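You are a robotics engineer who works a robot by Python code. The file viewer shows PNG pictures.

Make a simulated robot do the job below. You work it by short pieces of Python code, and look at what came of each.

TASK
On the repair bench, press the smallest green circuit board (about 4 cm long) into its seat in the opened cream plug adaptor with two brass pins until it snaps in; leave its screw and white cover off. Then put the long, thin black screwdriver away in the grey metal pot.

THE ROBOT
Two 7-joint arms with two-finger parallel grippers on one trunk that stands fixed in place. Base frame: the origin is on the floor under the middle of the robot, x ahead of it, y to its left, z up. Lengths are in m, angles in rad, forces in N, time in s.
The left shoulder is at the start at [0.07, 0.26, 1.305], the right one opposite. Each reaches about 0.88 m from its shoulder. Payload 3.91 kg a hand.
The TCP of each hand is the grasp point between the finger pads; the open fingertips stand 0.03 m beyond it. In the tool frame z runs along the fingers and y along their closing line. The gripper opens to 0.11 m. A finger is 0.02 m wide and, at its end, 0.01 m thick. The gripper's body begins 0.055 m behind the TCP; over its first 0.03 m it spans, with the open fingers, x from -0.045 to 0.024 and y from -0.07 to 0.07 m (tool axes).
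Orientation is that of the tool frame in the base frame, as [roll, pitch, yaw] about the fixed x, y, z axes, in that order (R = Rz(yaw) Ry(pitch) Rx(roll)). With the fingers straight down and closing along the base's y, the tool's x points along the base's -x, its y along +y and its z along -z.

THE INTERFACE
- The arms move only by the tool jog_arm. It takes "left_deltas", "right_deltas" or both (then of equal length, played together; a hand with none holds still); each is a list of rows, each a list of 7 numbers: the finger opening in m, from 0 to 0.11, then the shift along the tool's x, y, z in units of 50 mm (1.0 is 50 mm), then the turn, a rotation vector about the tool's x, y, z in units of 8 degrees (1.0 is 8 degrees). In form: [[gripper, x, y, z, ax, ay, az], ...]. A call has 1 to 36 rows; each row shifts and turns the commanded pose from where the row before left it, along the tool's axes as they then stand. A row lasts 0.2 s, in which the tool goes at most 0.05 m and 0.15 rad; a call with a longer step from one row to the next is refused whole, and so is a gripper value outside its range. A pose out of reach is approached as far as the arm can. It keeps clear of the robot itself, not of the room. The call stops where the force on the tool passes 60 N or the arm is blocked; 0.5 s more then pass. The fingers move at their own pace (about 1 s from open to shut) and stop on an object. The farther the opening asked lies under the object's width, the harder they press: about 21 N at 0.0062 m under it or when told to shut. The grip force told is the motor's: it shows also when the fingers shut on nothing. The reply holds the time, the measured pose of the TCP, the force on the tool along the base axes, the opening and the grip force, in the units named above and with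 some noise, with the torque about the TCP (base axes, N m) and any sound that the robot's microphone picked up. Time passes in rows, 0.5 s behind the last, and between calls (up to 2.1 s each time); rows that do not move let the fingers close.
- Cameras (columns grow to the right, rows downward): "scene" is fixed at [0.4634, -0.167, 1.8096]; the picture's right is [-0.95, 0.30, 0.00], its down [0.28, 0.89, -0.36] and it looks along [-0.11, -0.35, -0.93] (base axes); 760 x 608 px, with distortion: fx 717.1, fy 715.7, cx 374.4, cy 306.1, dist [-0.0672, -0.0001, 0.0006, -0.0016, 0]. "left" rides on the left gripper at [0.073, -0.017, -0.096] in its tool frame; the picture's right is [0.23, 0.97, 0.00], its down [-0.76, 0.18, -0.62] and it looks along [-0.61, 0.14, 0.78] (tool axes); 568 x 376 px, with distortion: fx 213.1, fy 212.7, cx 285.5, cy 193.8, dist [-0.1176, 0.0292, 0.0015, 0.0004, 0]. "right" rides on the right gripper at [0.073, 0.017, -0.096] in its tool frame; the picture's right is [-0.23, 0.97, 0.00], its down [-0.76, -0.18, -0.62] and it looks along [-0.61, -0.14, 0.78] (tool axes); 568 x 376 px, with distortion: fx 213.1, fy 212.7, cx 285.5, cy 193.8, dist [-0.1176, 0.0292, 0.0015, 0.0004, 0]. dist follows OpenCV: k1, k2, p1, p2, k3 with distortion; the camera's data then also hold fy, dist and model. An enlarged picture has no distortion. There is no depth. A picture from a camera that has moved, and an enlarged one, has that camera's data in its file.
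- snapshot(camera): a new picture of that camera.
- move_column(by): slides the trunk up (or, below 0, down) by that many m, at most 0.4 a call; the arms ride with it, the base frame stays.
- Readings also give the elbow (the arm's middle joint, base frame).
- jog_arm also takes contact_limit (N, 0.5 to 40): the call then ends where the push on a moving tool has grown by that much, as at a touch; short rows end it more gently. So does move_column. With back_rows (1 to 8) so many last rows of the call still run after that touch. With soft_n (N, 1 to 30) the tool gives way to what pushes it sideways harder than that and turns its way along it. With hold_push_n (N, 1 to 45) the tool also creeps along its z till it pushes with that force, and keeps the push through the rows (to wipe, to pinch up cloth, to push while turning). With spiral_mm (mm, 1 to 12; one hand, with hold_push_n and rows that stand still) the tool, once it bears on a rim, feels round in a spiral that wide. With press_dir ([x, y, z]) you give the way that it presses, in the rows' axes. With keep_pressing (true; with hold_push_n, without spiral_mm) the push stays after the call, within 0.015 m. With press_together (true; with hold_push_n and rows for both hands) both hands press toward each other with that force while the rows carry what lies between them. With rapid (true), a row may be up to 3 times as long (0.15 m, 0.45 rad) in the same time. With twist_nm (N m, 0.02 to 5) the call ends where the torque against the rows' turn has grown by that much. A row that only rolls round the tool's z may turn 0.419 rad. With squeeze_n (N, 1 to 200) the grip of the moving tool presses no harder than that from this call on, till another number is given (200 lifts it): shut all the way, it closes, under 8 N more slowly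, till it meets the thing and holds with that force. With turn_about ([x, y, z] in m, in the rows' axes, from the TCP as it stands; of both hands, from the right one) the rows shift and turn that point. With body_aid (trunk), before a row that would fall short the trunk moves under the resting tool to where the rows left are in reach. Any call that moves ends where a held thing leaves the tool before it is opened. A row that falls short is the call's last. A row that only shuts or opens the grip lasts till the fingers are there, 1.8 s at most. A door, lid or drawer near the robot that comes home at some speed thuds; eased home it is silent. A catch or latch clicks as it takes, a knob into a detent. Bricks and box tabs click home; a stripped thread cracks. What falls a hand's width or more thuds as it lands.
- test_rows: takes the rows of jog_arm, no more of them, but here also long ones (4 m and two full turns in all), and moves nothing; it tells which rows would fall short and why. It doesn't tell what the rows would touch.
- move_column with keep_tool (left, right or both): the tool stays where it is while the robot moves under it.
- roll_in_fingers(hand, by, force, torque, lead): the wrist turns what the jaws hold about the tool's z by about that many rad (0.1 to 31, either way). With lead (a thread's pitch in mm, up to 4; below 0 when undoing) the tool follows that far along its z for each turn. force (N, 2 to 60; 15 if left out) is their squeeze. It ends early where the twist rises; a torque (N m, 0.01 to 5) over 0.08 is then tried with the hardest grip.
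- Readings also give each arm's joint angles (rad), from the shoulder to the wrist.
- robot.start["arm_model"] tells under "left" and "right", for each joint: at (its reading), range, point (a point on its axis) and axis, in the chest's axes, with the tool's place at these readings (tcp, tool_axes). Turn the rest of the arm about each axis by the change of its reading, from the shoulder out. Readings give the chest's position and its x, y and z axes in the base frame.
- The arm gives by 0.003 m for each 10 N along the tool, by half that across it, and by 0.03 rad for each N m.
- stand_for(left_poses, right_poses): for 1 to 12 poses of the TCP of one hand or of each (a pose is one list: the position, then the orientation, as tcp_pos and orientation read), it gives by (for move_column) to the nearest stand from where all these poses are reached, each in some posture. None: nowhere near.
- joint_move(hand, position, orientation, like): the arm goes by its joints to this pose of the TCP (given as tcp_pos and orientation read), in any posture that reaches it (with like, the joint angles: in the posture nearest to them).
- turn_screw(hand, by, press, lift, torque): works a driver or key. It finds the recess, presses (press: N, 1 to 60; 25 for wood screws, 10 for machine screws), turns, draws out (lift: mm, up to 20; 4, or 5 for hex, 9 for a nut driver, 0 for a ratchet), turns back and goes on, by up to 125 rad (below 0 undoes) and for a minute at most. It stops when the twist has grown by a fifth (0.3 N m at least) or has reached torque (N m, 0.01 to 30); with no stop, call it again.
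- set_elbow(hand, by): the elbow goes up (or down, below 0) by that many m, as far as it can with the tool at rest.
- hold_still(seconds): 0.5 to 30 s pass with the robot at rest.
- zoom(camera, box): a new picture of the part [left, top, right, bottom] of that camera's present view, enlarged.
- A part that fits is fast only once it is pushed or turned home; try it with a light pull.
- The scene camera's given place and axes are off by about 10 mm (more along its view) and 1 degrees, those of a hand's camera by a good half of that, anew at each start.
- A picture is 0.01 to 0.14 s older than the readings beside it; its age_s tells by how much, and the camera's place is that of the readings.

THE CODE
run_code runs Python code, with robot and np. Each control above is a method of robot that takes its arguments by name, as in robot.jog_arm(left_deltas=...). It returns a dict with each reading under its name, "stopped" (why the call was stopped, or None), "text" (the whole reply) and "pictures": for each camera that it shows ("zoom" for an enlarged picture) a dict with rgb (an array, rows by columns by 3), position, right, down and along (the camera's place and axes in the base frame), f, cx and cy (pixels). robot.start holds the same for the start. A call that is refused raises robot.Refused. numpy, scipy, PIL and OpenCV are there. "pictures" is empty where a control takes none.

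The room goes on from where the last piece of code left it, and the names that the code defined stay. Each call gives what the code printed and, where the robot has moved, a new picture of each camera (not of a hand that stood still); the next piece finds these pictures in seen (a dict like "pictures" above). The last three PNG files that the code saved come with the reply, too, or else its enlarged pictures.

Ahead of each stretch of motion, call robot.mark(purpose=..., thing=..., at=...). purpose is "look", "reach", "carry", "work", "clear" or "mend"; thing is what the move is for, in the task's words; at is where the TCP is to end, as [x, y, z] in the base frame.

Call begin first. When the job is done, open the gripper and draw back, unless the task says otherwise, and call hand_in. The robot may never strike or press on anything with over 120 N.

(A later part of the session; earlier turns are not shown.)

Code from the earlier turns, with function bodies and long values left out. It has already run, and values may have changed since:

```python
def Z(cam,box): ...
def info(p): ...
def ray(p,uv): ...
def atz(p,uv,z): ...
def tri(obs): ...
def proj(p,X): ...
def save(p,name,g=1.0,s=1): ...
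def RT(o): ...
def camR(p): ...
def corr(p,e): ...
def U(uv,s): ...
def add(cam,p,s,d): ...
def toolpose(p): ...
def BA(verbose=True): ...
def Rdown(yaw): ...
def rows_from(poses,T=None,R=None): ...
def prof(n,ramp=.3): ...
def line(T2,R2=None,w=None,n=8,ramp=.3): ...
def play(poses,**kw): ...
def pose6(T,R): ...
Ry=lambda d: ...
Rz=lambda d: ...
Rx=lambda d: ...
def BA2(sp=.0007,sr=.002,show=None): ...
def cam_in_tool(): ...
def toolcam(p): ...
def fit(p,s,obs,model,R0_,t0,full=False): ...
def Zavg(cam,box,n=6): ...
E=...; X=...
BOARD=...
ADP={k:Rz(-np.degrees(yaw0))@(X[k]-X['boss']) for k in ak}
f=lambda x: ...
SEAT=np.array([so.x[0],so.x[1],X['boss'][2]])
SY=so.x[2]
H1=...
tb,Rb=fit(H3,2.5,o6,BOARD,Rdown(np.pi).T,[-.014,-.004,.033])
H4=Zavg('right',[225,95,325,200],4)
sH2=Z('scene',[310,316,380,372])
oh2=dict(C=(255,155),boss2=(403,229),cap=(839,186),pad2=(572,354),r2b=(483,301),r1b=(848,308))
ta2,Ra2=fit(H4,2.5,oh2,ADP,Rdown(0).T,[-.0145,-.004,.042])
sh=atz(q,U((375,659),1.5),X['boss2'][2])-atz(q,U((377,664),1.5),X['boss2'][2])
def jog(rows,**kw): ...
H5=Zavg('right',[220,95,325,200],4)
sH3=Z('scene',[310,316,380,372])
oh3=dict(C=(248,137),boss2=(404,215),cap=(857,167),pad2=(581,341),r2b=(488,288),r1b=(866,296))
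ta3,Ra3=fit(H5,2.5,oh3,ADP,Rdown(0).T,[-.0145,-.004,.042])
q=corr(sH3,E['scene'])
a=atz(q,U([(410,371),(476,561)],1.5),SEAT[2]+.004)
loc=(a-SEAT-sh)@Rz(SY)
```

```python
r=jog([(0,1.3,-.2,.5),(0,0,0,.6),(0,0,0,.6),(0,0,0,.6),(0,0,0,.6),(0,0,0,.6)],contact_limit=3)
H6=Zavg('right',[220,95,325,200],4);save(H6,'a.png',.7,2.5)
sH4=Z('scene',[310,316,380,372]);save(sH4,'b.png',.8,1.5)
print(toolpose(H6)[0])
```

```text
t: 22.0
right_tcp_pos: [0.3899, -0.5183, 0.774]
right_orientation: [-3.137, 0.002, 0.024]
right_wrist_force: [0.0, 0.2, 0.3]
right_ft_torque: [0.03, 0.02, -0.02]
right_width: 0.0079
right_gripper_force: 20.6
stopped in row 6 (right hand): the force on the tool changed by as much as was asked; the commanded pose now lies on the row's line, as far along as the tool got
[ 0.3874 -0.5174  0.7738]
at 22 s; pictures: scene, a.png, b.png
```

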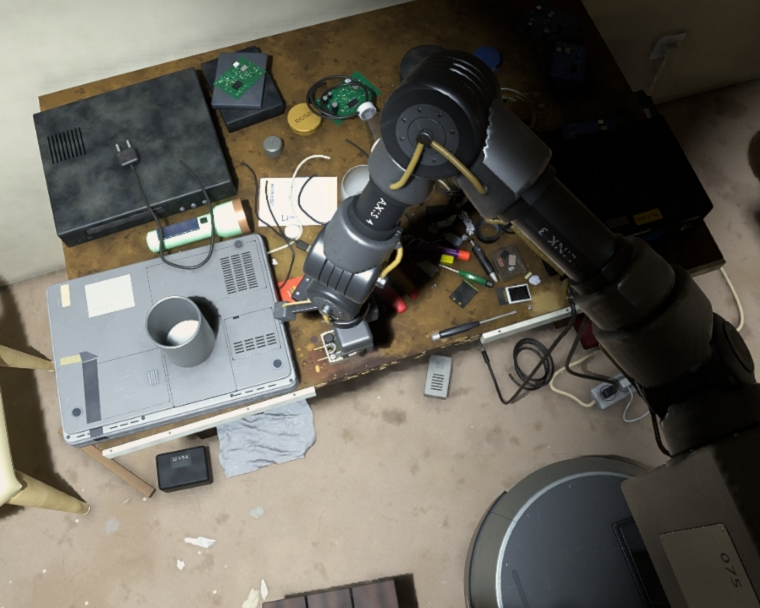

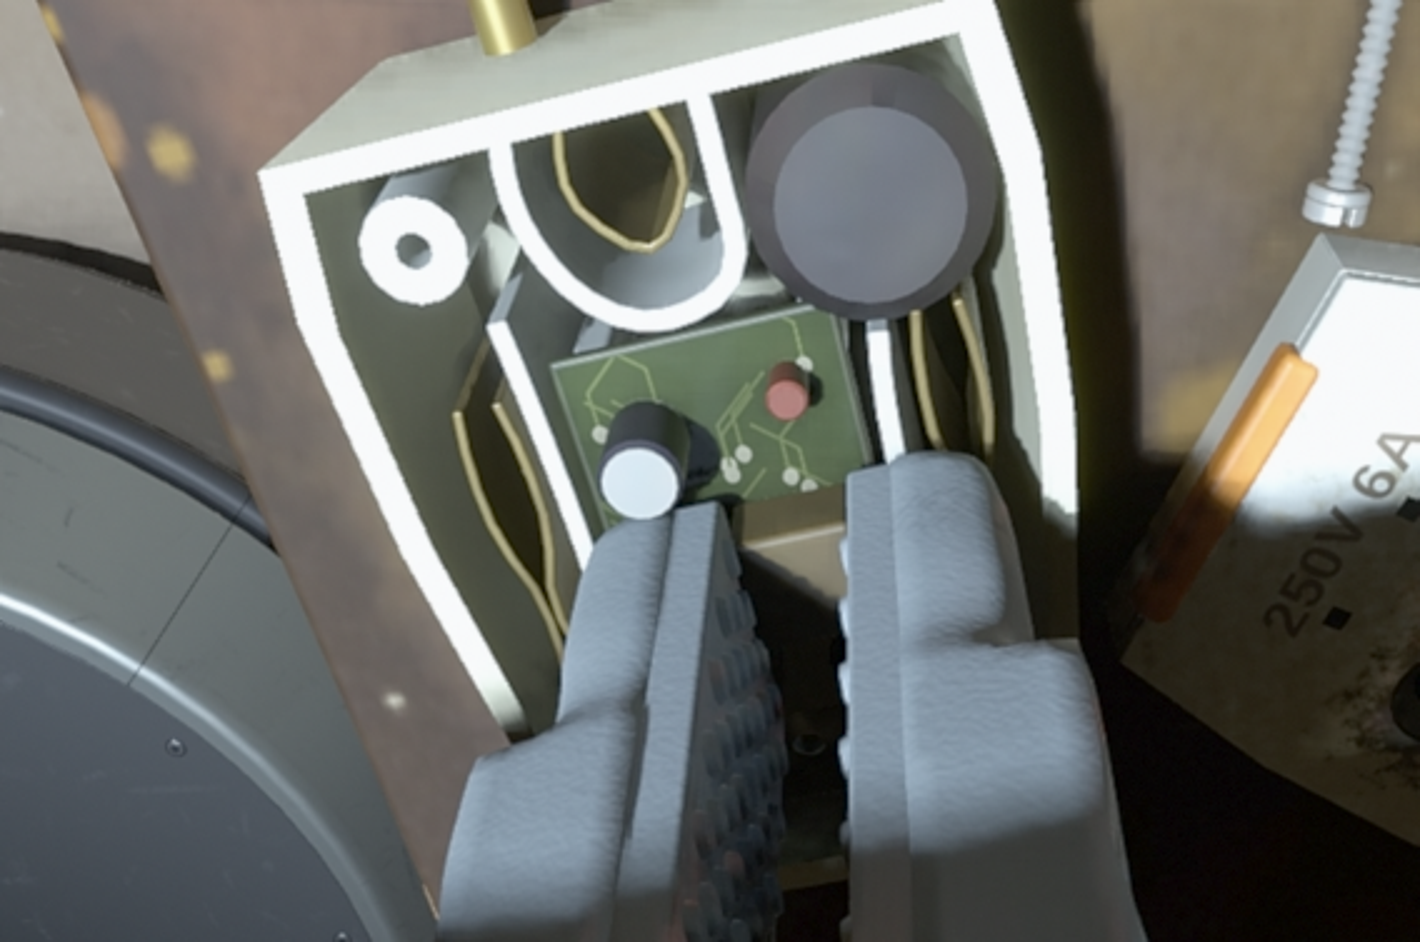

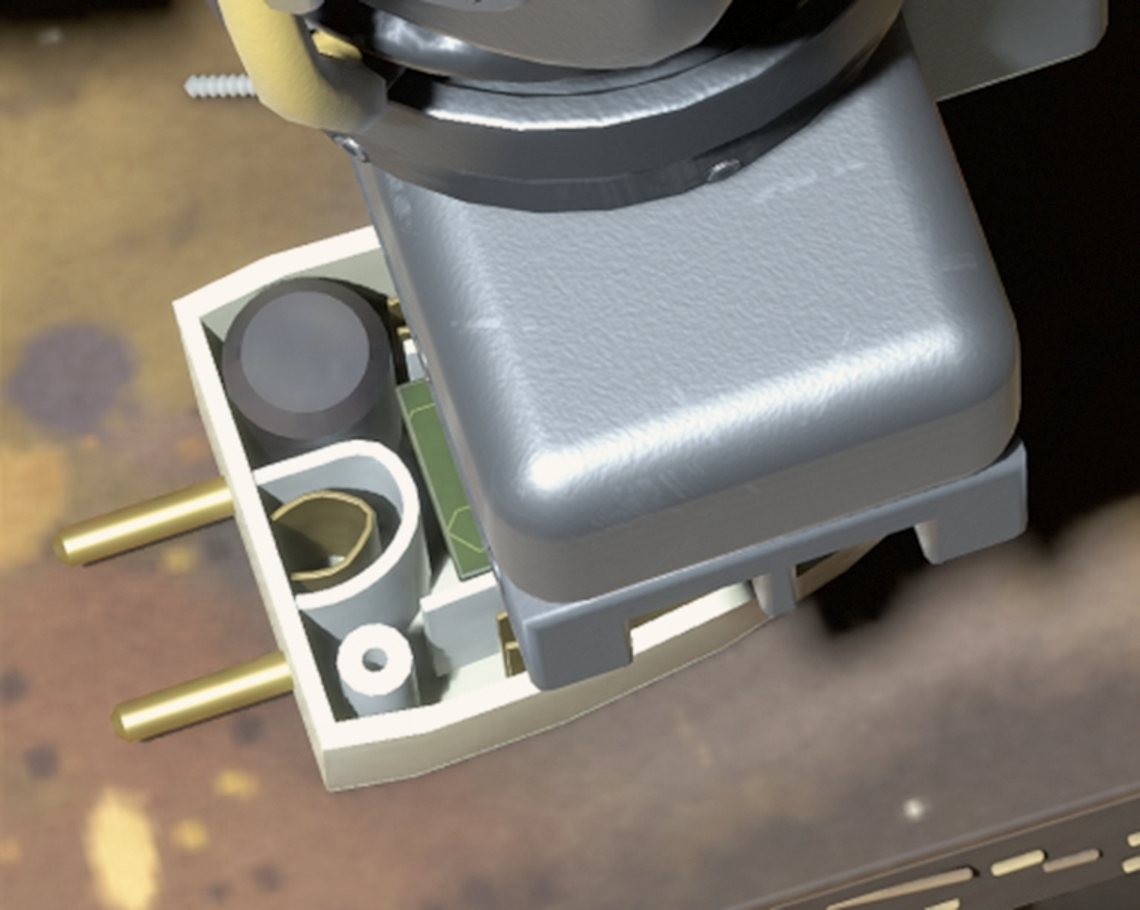

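```python
oh4=dict(C=(258,173),boss2=(413,250),cap=(871,204),r2b=(496,323),r1b=(877,332))
ta4,Ra4=fit(H6,2.5,oh4,ADP,Rdown(0).T,[-.0145,-.004,.042])
print('seat-board',ta4+Ra4@[.033,0,0]-(tb+Rb@[-.033,0,0]))
q=corr(sH4,E['scene'])
a=atz(q,U([(396,388),(461,577)],1.5),SEAT[2]+.002);loc=(a-SEAT-sh)@Rz(SY);print(loc.mean(0))
H7=Zavg('right',[255,120,310,190],10);save(H7,'a.png',.4,2.5)
```

```text
fit [-0.0145 -0.0038  0.0344  0.0011] rms px 0.8442406282970815 sd [0.0001 0.0002 0.0004 0.0031]
seat-board [-0.0001  0.0002  0.0019]
[0.0361 0.0004 0.002 ]
at 22 s; pictures: a.png
```

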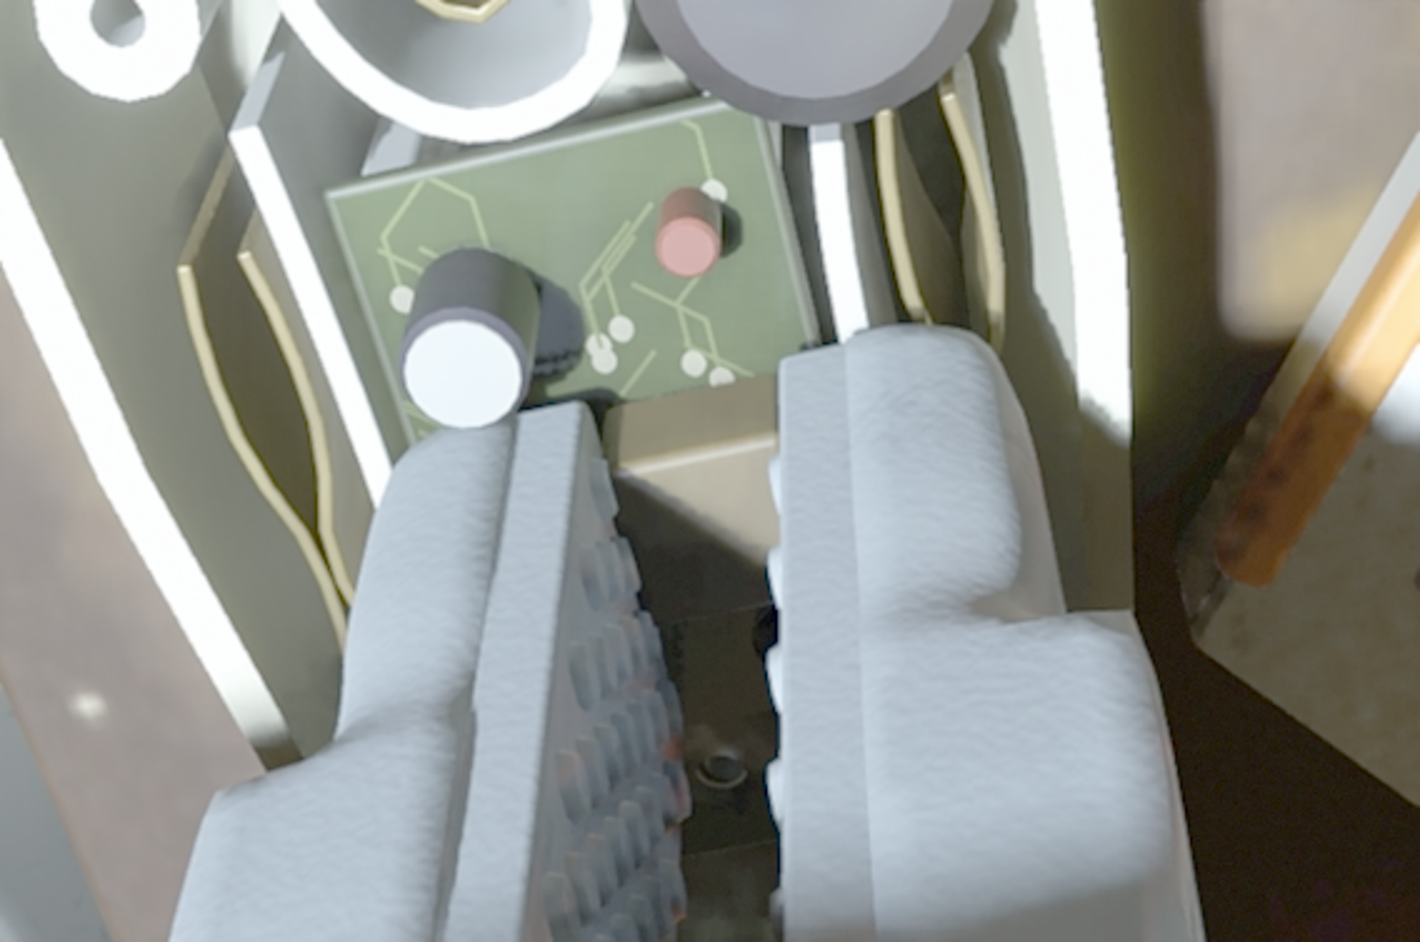

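```python
robot.mark(purpose='work',thing='smallest green circuit board',at=[0.3885,-0.518,0.7725])
r=jog([(0,0,0,0)]*7,hold_push_n=15)
H8=Zavg('right',[255,120,310,190],6);save(H8,'a.png',.4,2.5)
H9=Zavg('right',[220,95,325,200],2);save(H9,'b.png',.7,2.5)
print(toolpose(H8)[0])
```

```text
t: 23.6
right_tcp_pos: [0.39, -0.5181, 0.7737]
right_orientation: [3.14, -0.002, 0.022]
right_wrist_force: [-1.4, -1.5, 13.5]
right_mean force: [-1.52, -0.61, 12.67]
right_ft_torque: [-0.14, 0.01, 0.0]
right_width: 0.0079
right_gripper_force: 21.2
[ 0.3888 -0.5174  0.7727]
at 24 s; pictures: scene, a.png, b.png
```

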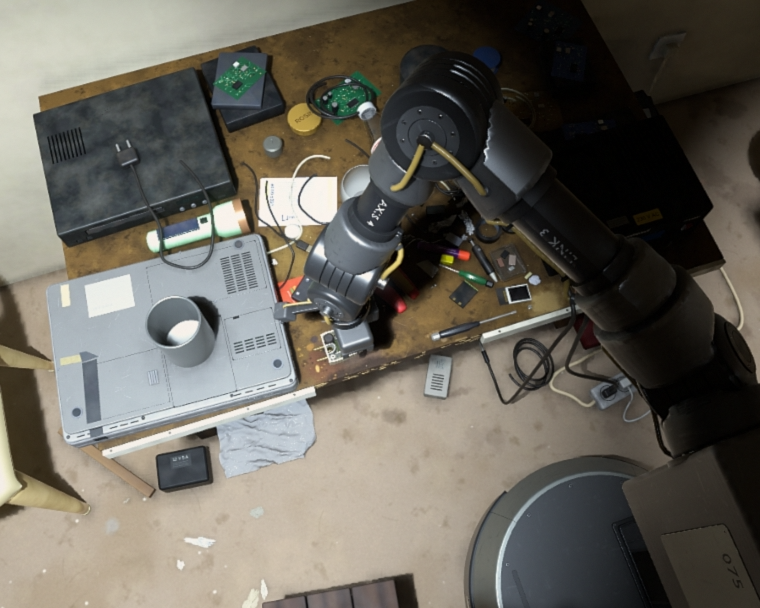

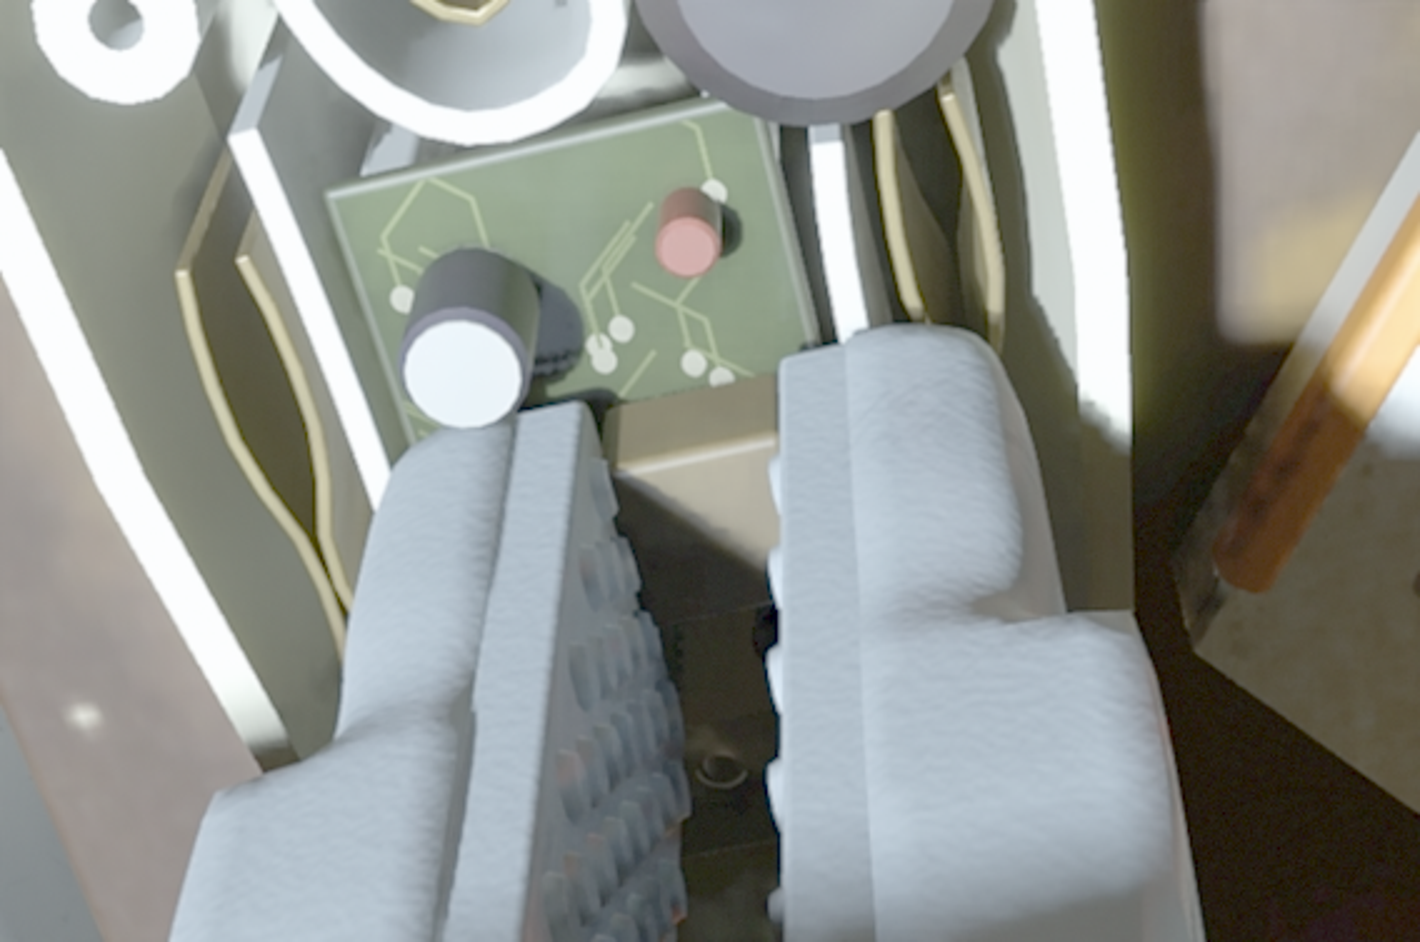

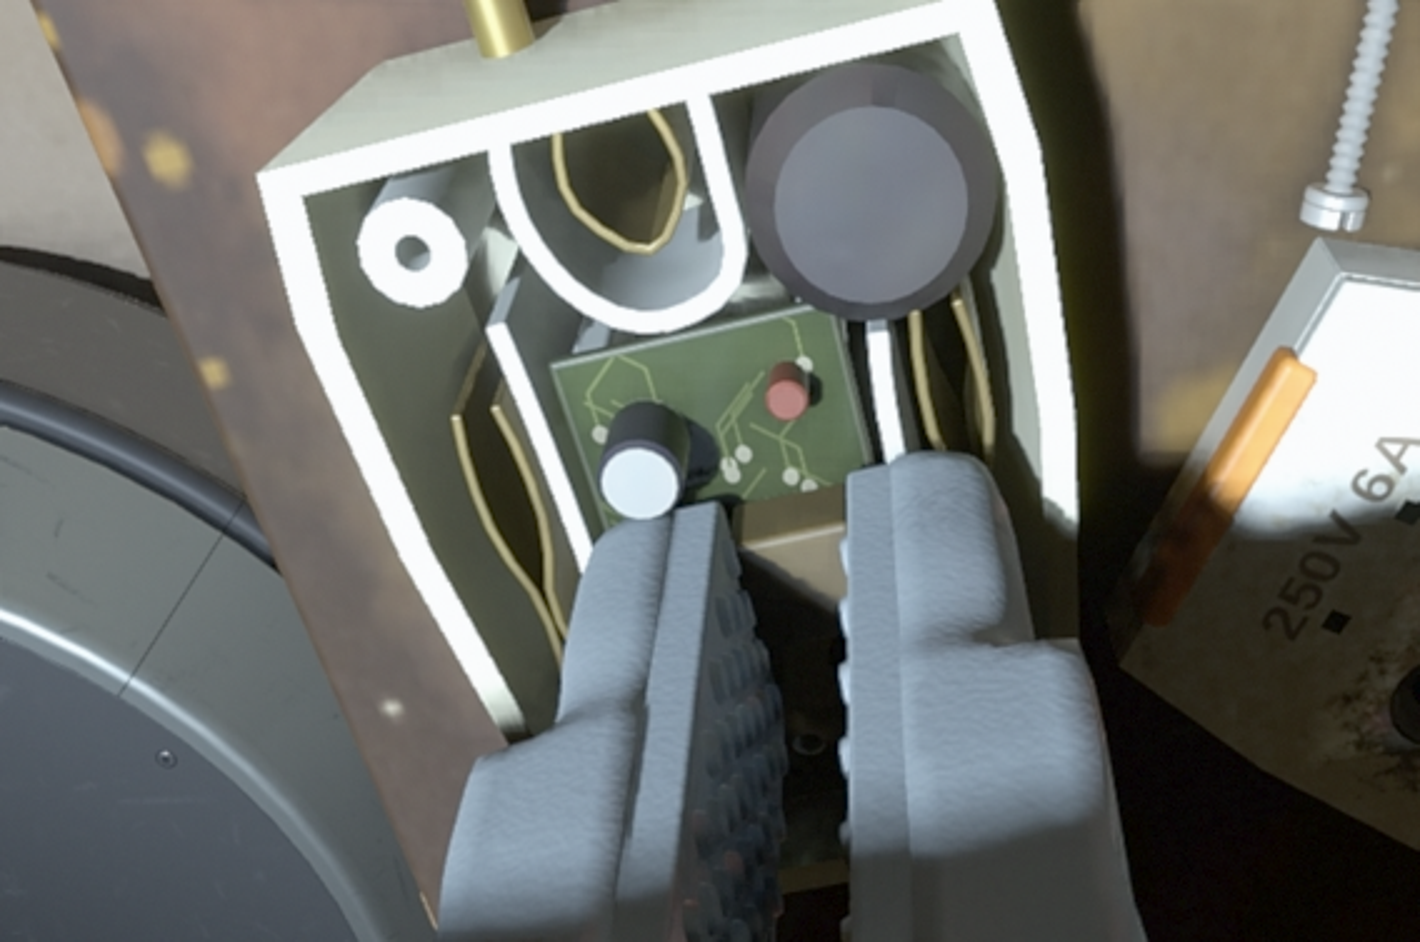

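```python
robot.mark(purpose='mend',thing='smallest green circuit board',at=[0.389,-0.518,0.775])
r=jog([(0,0,0,-.6),(0,0,0,-.6)])
H10=Zavg('right',[220,95,325,200],2);save(H10,'b.png',.7,2.5)
sH5=Z('scene',[310,316,380,372]);save(sH5,'a.png',.8,1.5)
print(toolpose(H10)[0])
```

```text
t: 24.2
right_tcp_pos: [0.3901, -0.5181, 0.7737]
right_orientation: [3.14, -0.002, 0.022]
right_wrist_force: [-1.6, -1.5, 11.6]
right_ft_torque: [-0.18, 0.0, 0.01]
right_width: 0.0079
right_gripper_force: 21.2
[ 0.3889 -0.5173  0.7727]
at 24 s; pictures: scene, b.png, a.png
```

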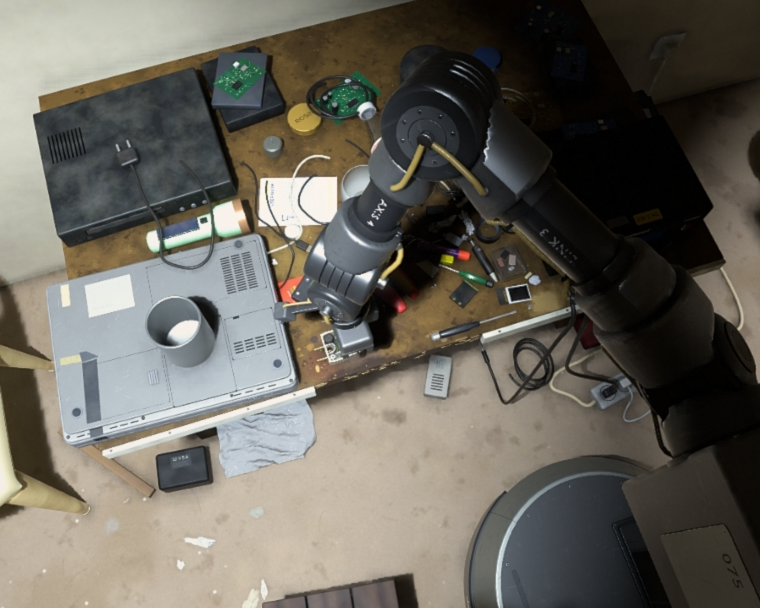

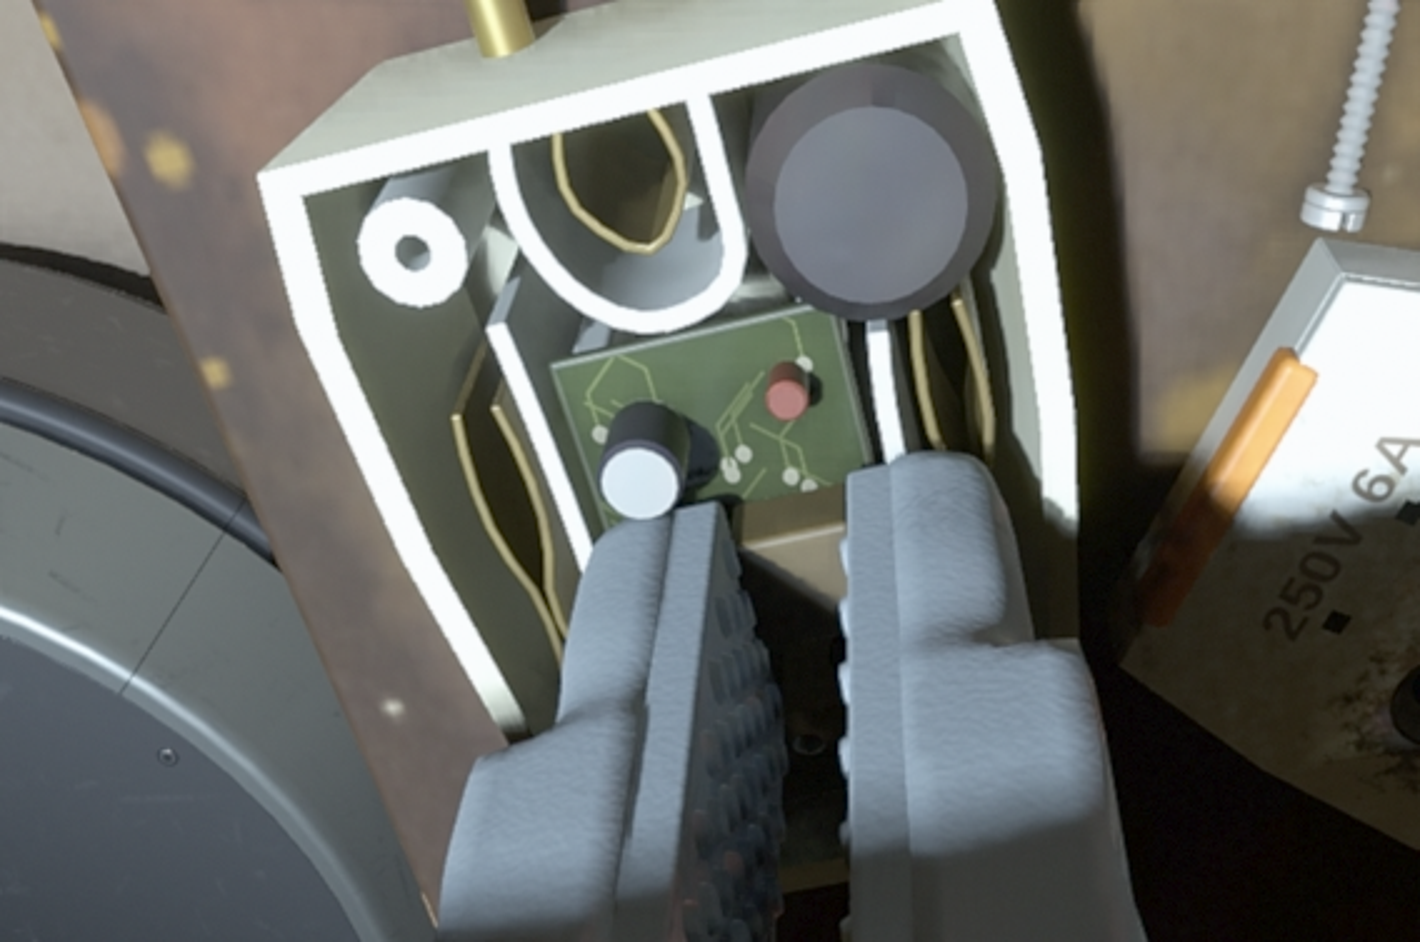

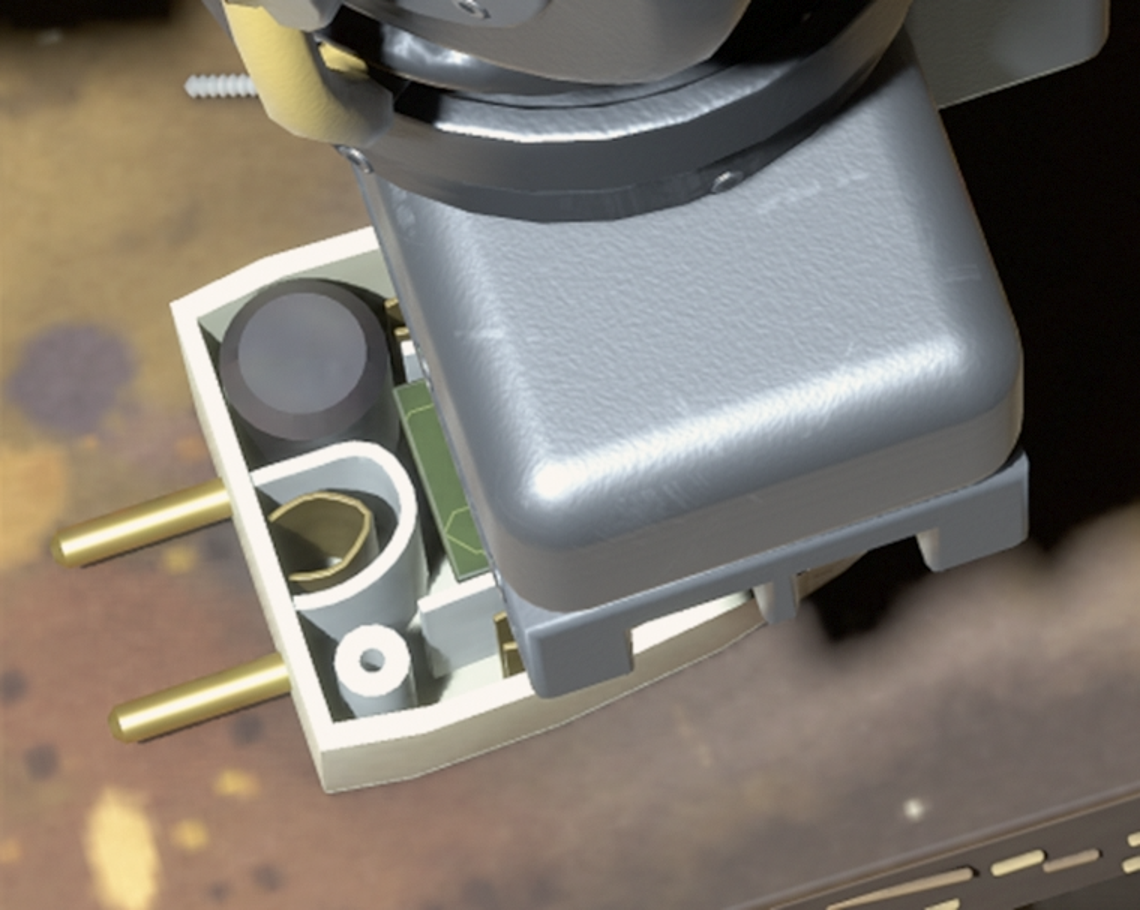

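```python
r=jog([(0,0,0,-2),(0,0,0,-2),(0,0,0,0),(0,0,0,0)])
H10=Zavg('right',[220,95,325,200],2);save(H10,'b.png',.7,2.5)
sH5=Z('scene',[310,316,380,372]);save(sH5,'a.png',.8,1.5)
print(toolpose(H10)[0])
```

```text
t: 25.0
right_tcp_pos: [0.3894, -0.5188, 0.774]
right_orientation: [-3.141, -0.004, 0.025]
right_wrist_force: [0.8, -0.3, 2.9]
right_mean force: [1.19, 0.47, 2.68]
right_ft_torque: [-0.05, -0.03, 0.02]
right_width: 0.0079
right_gripper_force: 20.8
[ 0.387  -0.5178  0.7721]
at 25 s; pictures: scene, b.png, a.png
```

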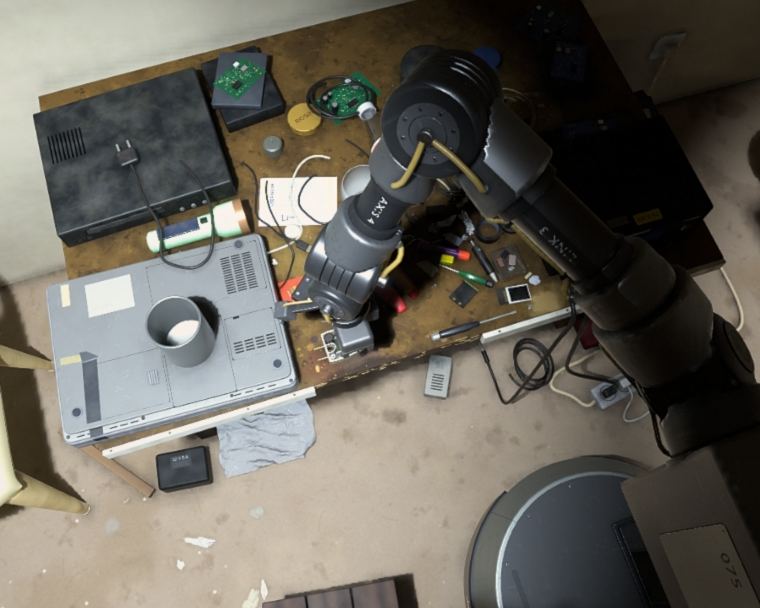

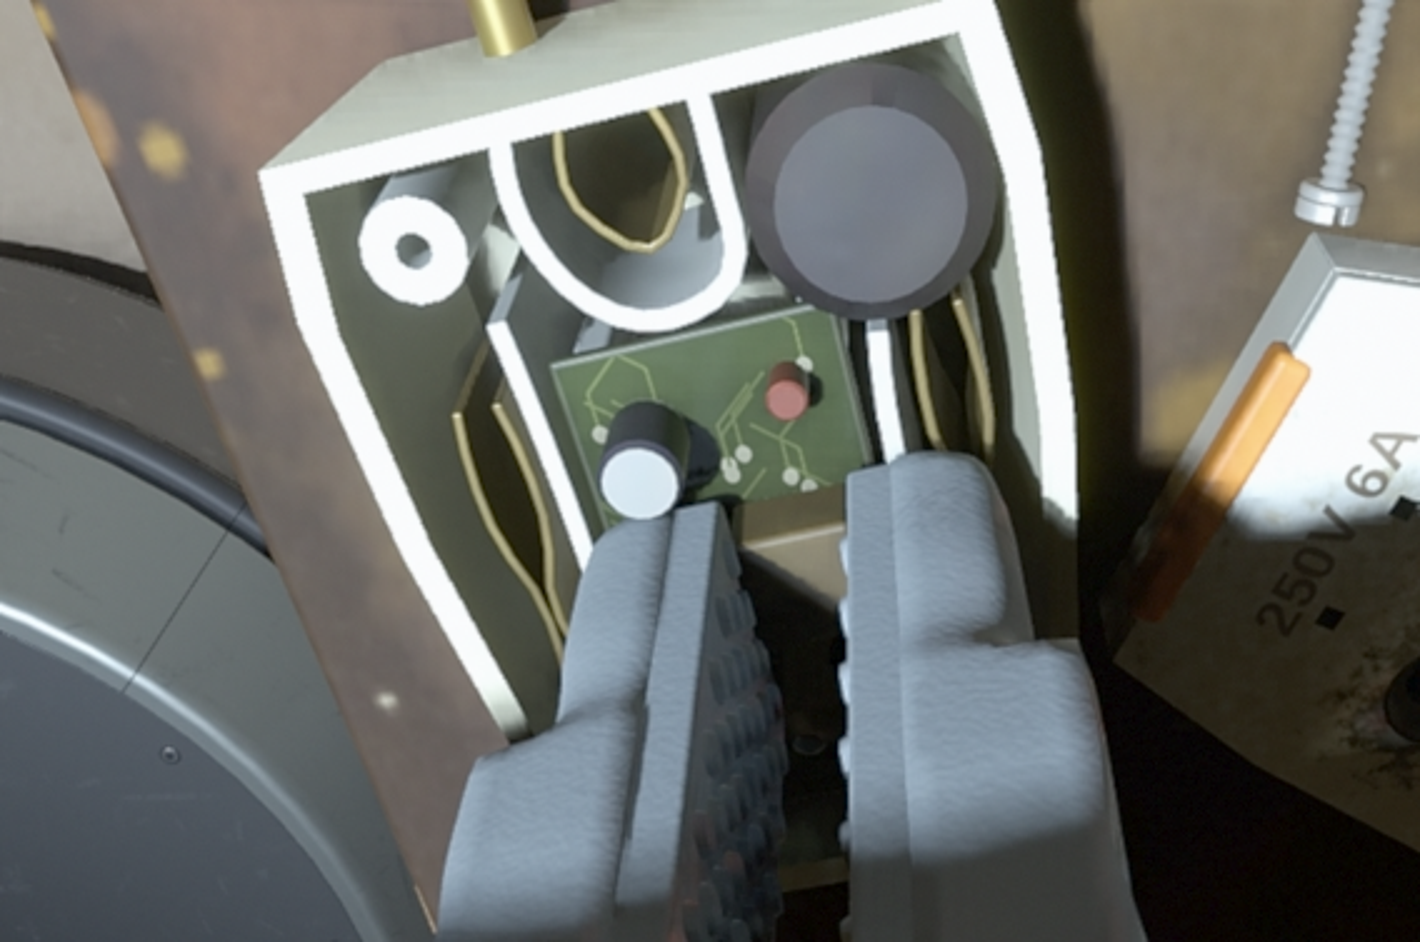

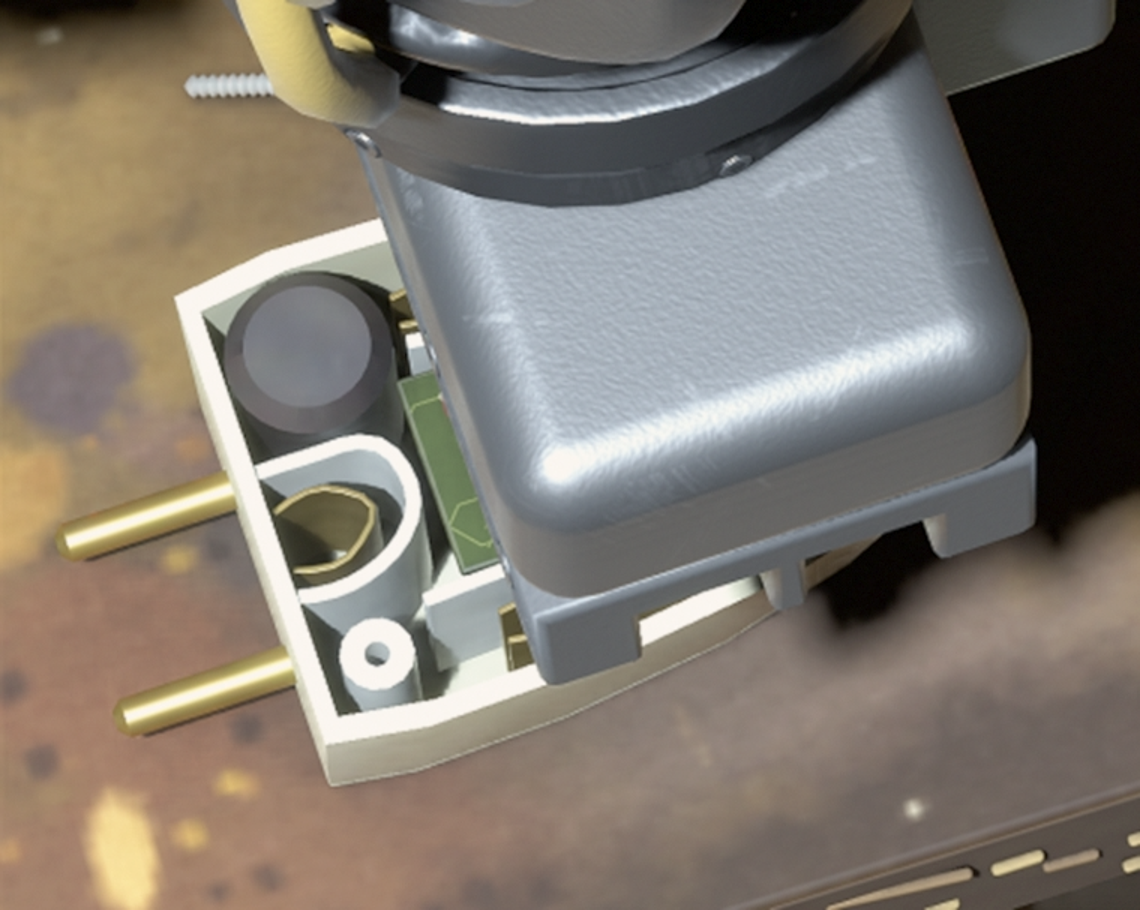

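```python
r=jog([(0,0,0,-1.3),(0,0,0,0),(.012,0,0,0),(.012,0,0,-1.3),(.012,0,0,0)])
H11=Zavg('right',[220,95,325,200],4);save(H11,'b.png',.55,2.5)
sH6=Z('scene',[310,316,380,372]);save(sH6,'a.png',.8,1.5)
print(toolpose(H11)[0])
```

```text
t: 26.1
right_tcp_pos: [0.3876, -0.5193, 0.7739]
right_orientation: [-3.139, -0.002, 0.025]
right_wrist_force: [0.0, -0.1, 0.2]
right_ft_torque: [0.04, 0.03, -0.02]
right_width: 0.0118
right_gripper_force: 0.1
[ 0.3874 -0.5183  0.7746]
at 26 s; pictures: scene, right, b.png, a.png
```

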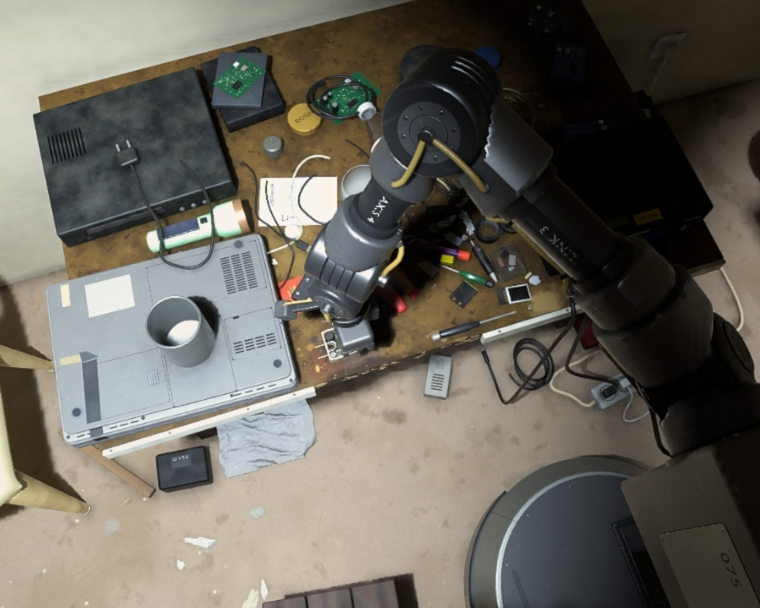

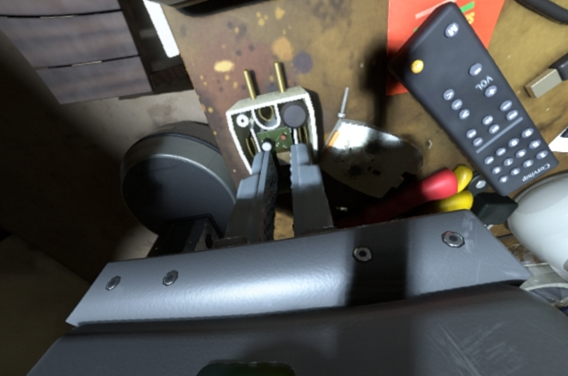

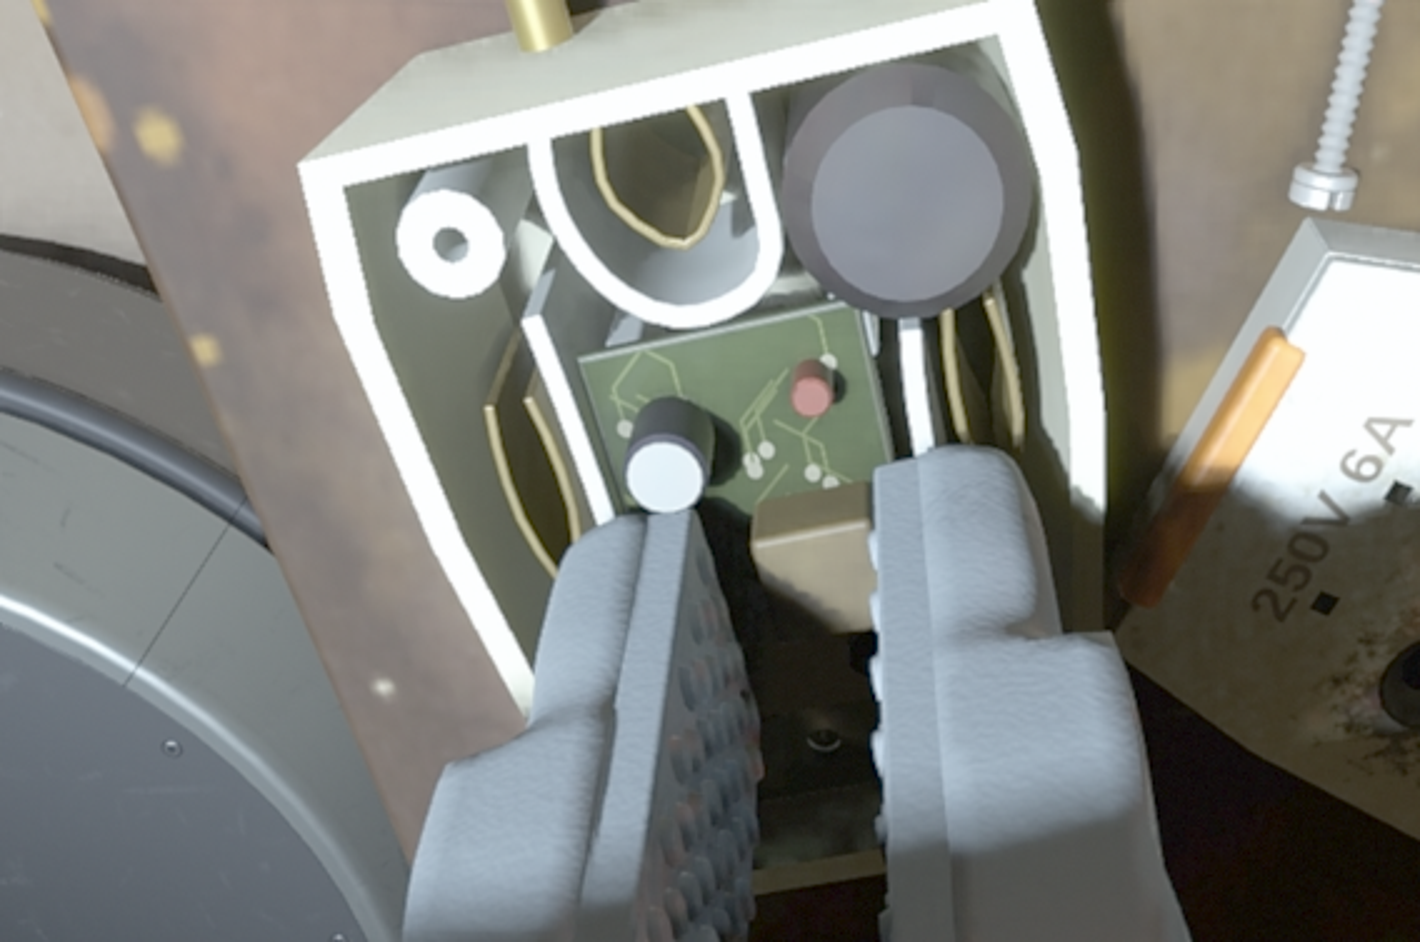

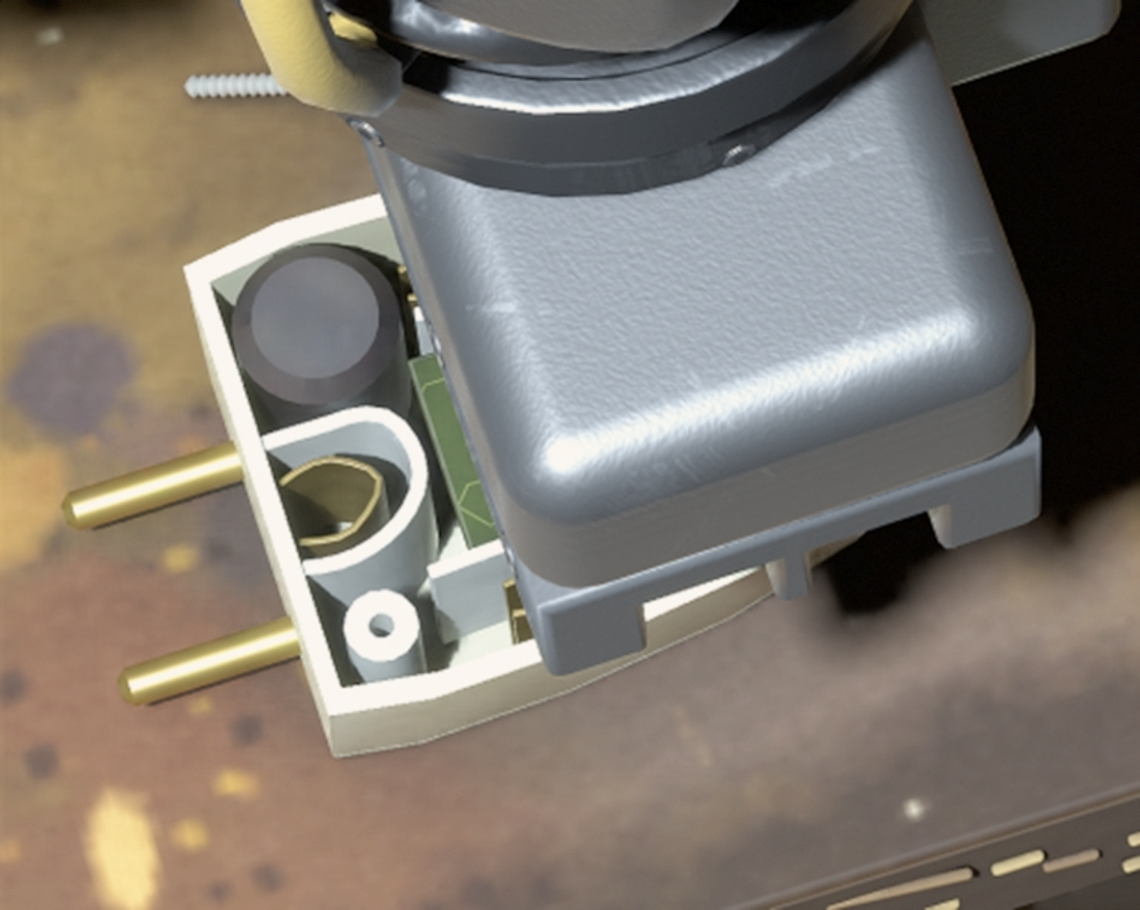

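```python
oh5=dict(C=(297,164),boss2=(451,245),cap=(907,203),r2b=(532,318),r1b=(911,331))
ta5,Ra5=fit(H11,2.5,oh5,ADP,Rdown(0).T,[-.0145,-.004,.042])
tb5,Rb5=fit(H11,2.5,dict(b1=(578,360),bcap=(665,476),led=(811,396),hole=(824,739),dC=(767,450),dD=(813,473)),BOARD,Rdown(np.pi).T,[-.014,-.004,.033])
print('at boss',ta5-tb5,'at pads',ta5+Ra5@[.033,0,0]-(tb5+Rb5@[-.033,0,0]))
print('cube',tb5+Rb5@np.mean([BOARD[k] for k in ('c0','c1','c2','c3')],0))
H12=Zavg('right',[255,120,315,190],10);save(H12,'a.png',.4,2.5)
```

```text
fit [-0.0151 -0.0019  0.0351  0.0123] rms px 0.8996764347044721 sd [0.0001 0.0002 0.0004 0.0031]
fit [-0.0154 -0.003   0.0347  0.0152] rms px 0.32955488050832504 sd [0.0003 0.0002 0.0006 0.0045]
at boss [0.0003 0.001  0.0004] at pads [0.0003 0.0009 0.0004]
cube [0.0025 0.0013 0.0281]
at 26 s; pictures: a.png
```

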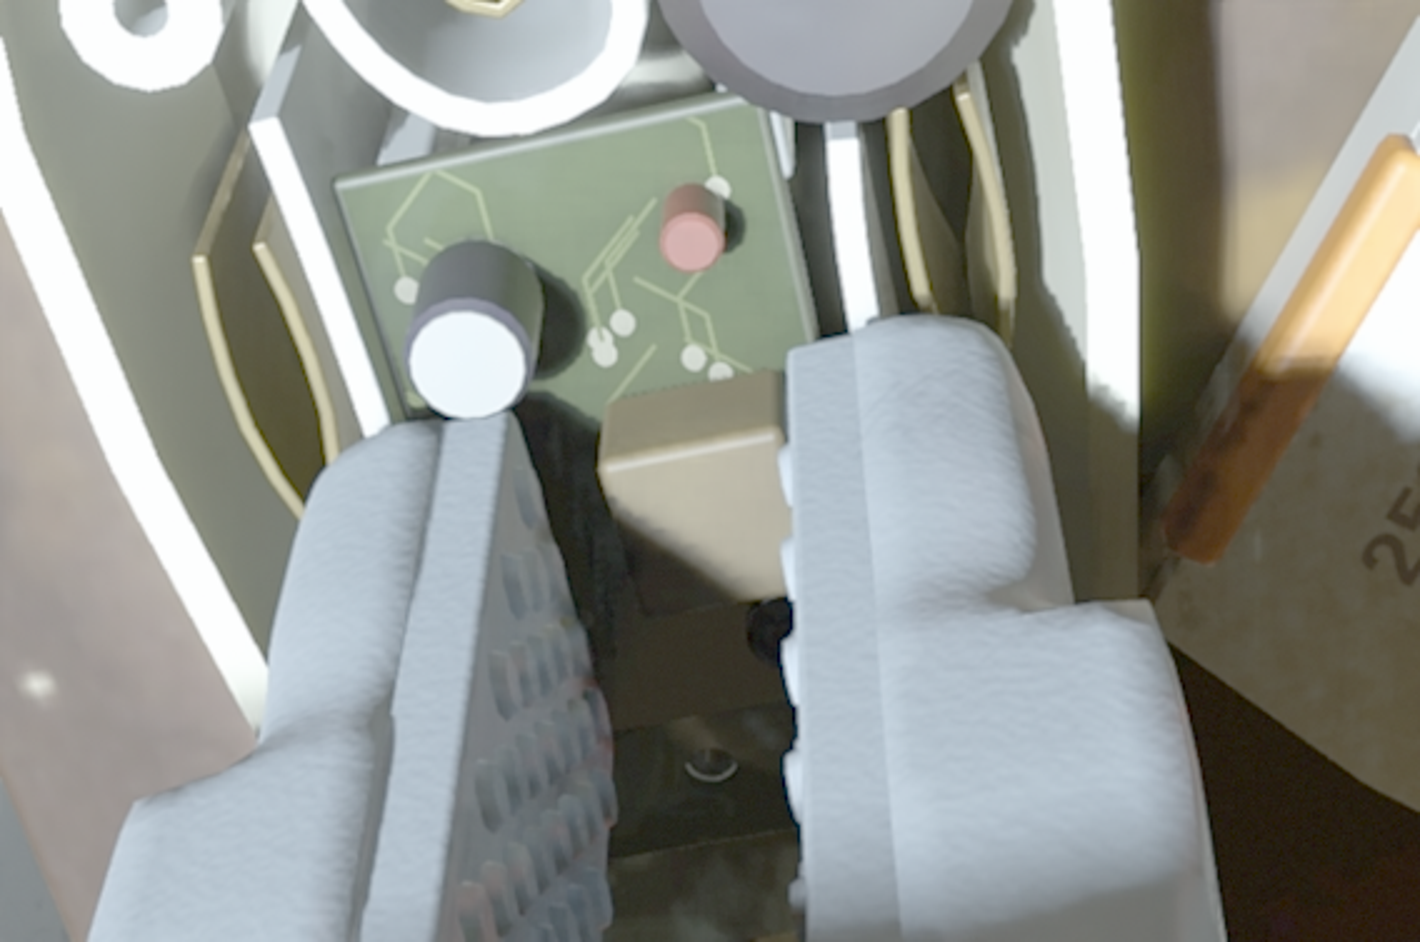

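```python
r=jog([(.012,0,2.0,0),(0,0,0,0),(0,0,0,0)])
H13=Zavg('right',[220,95,325,200],4);save(H13,'b.png',.55,2.5)
sH7=Z('scene',[310,316,380,372]);save(sH7,'a.png',.8,1.5)
print(toolpose(H13)[0])
```

```text
t: 27.0
right_tcp_pos: [0.3888, -0.5207, 0.7752]
right_orientation: [-3.139, -0.002, 0.025]
right_wrist_force: [0.8, 0.8, 0.3]
right_mean force: [-0.43, 0.01, -0.07]
right_ft_torque: [-0.01, -0.02, 0.03]
right_width: 0.0079
right_gripper_force: 21.0
[ 0.387  -0.5195  0.7742]
at 27 s; pictures: scene, right, b.png, a.png
```

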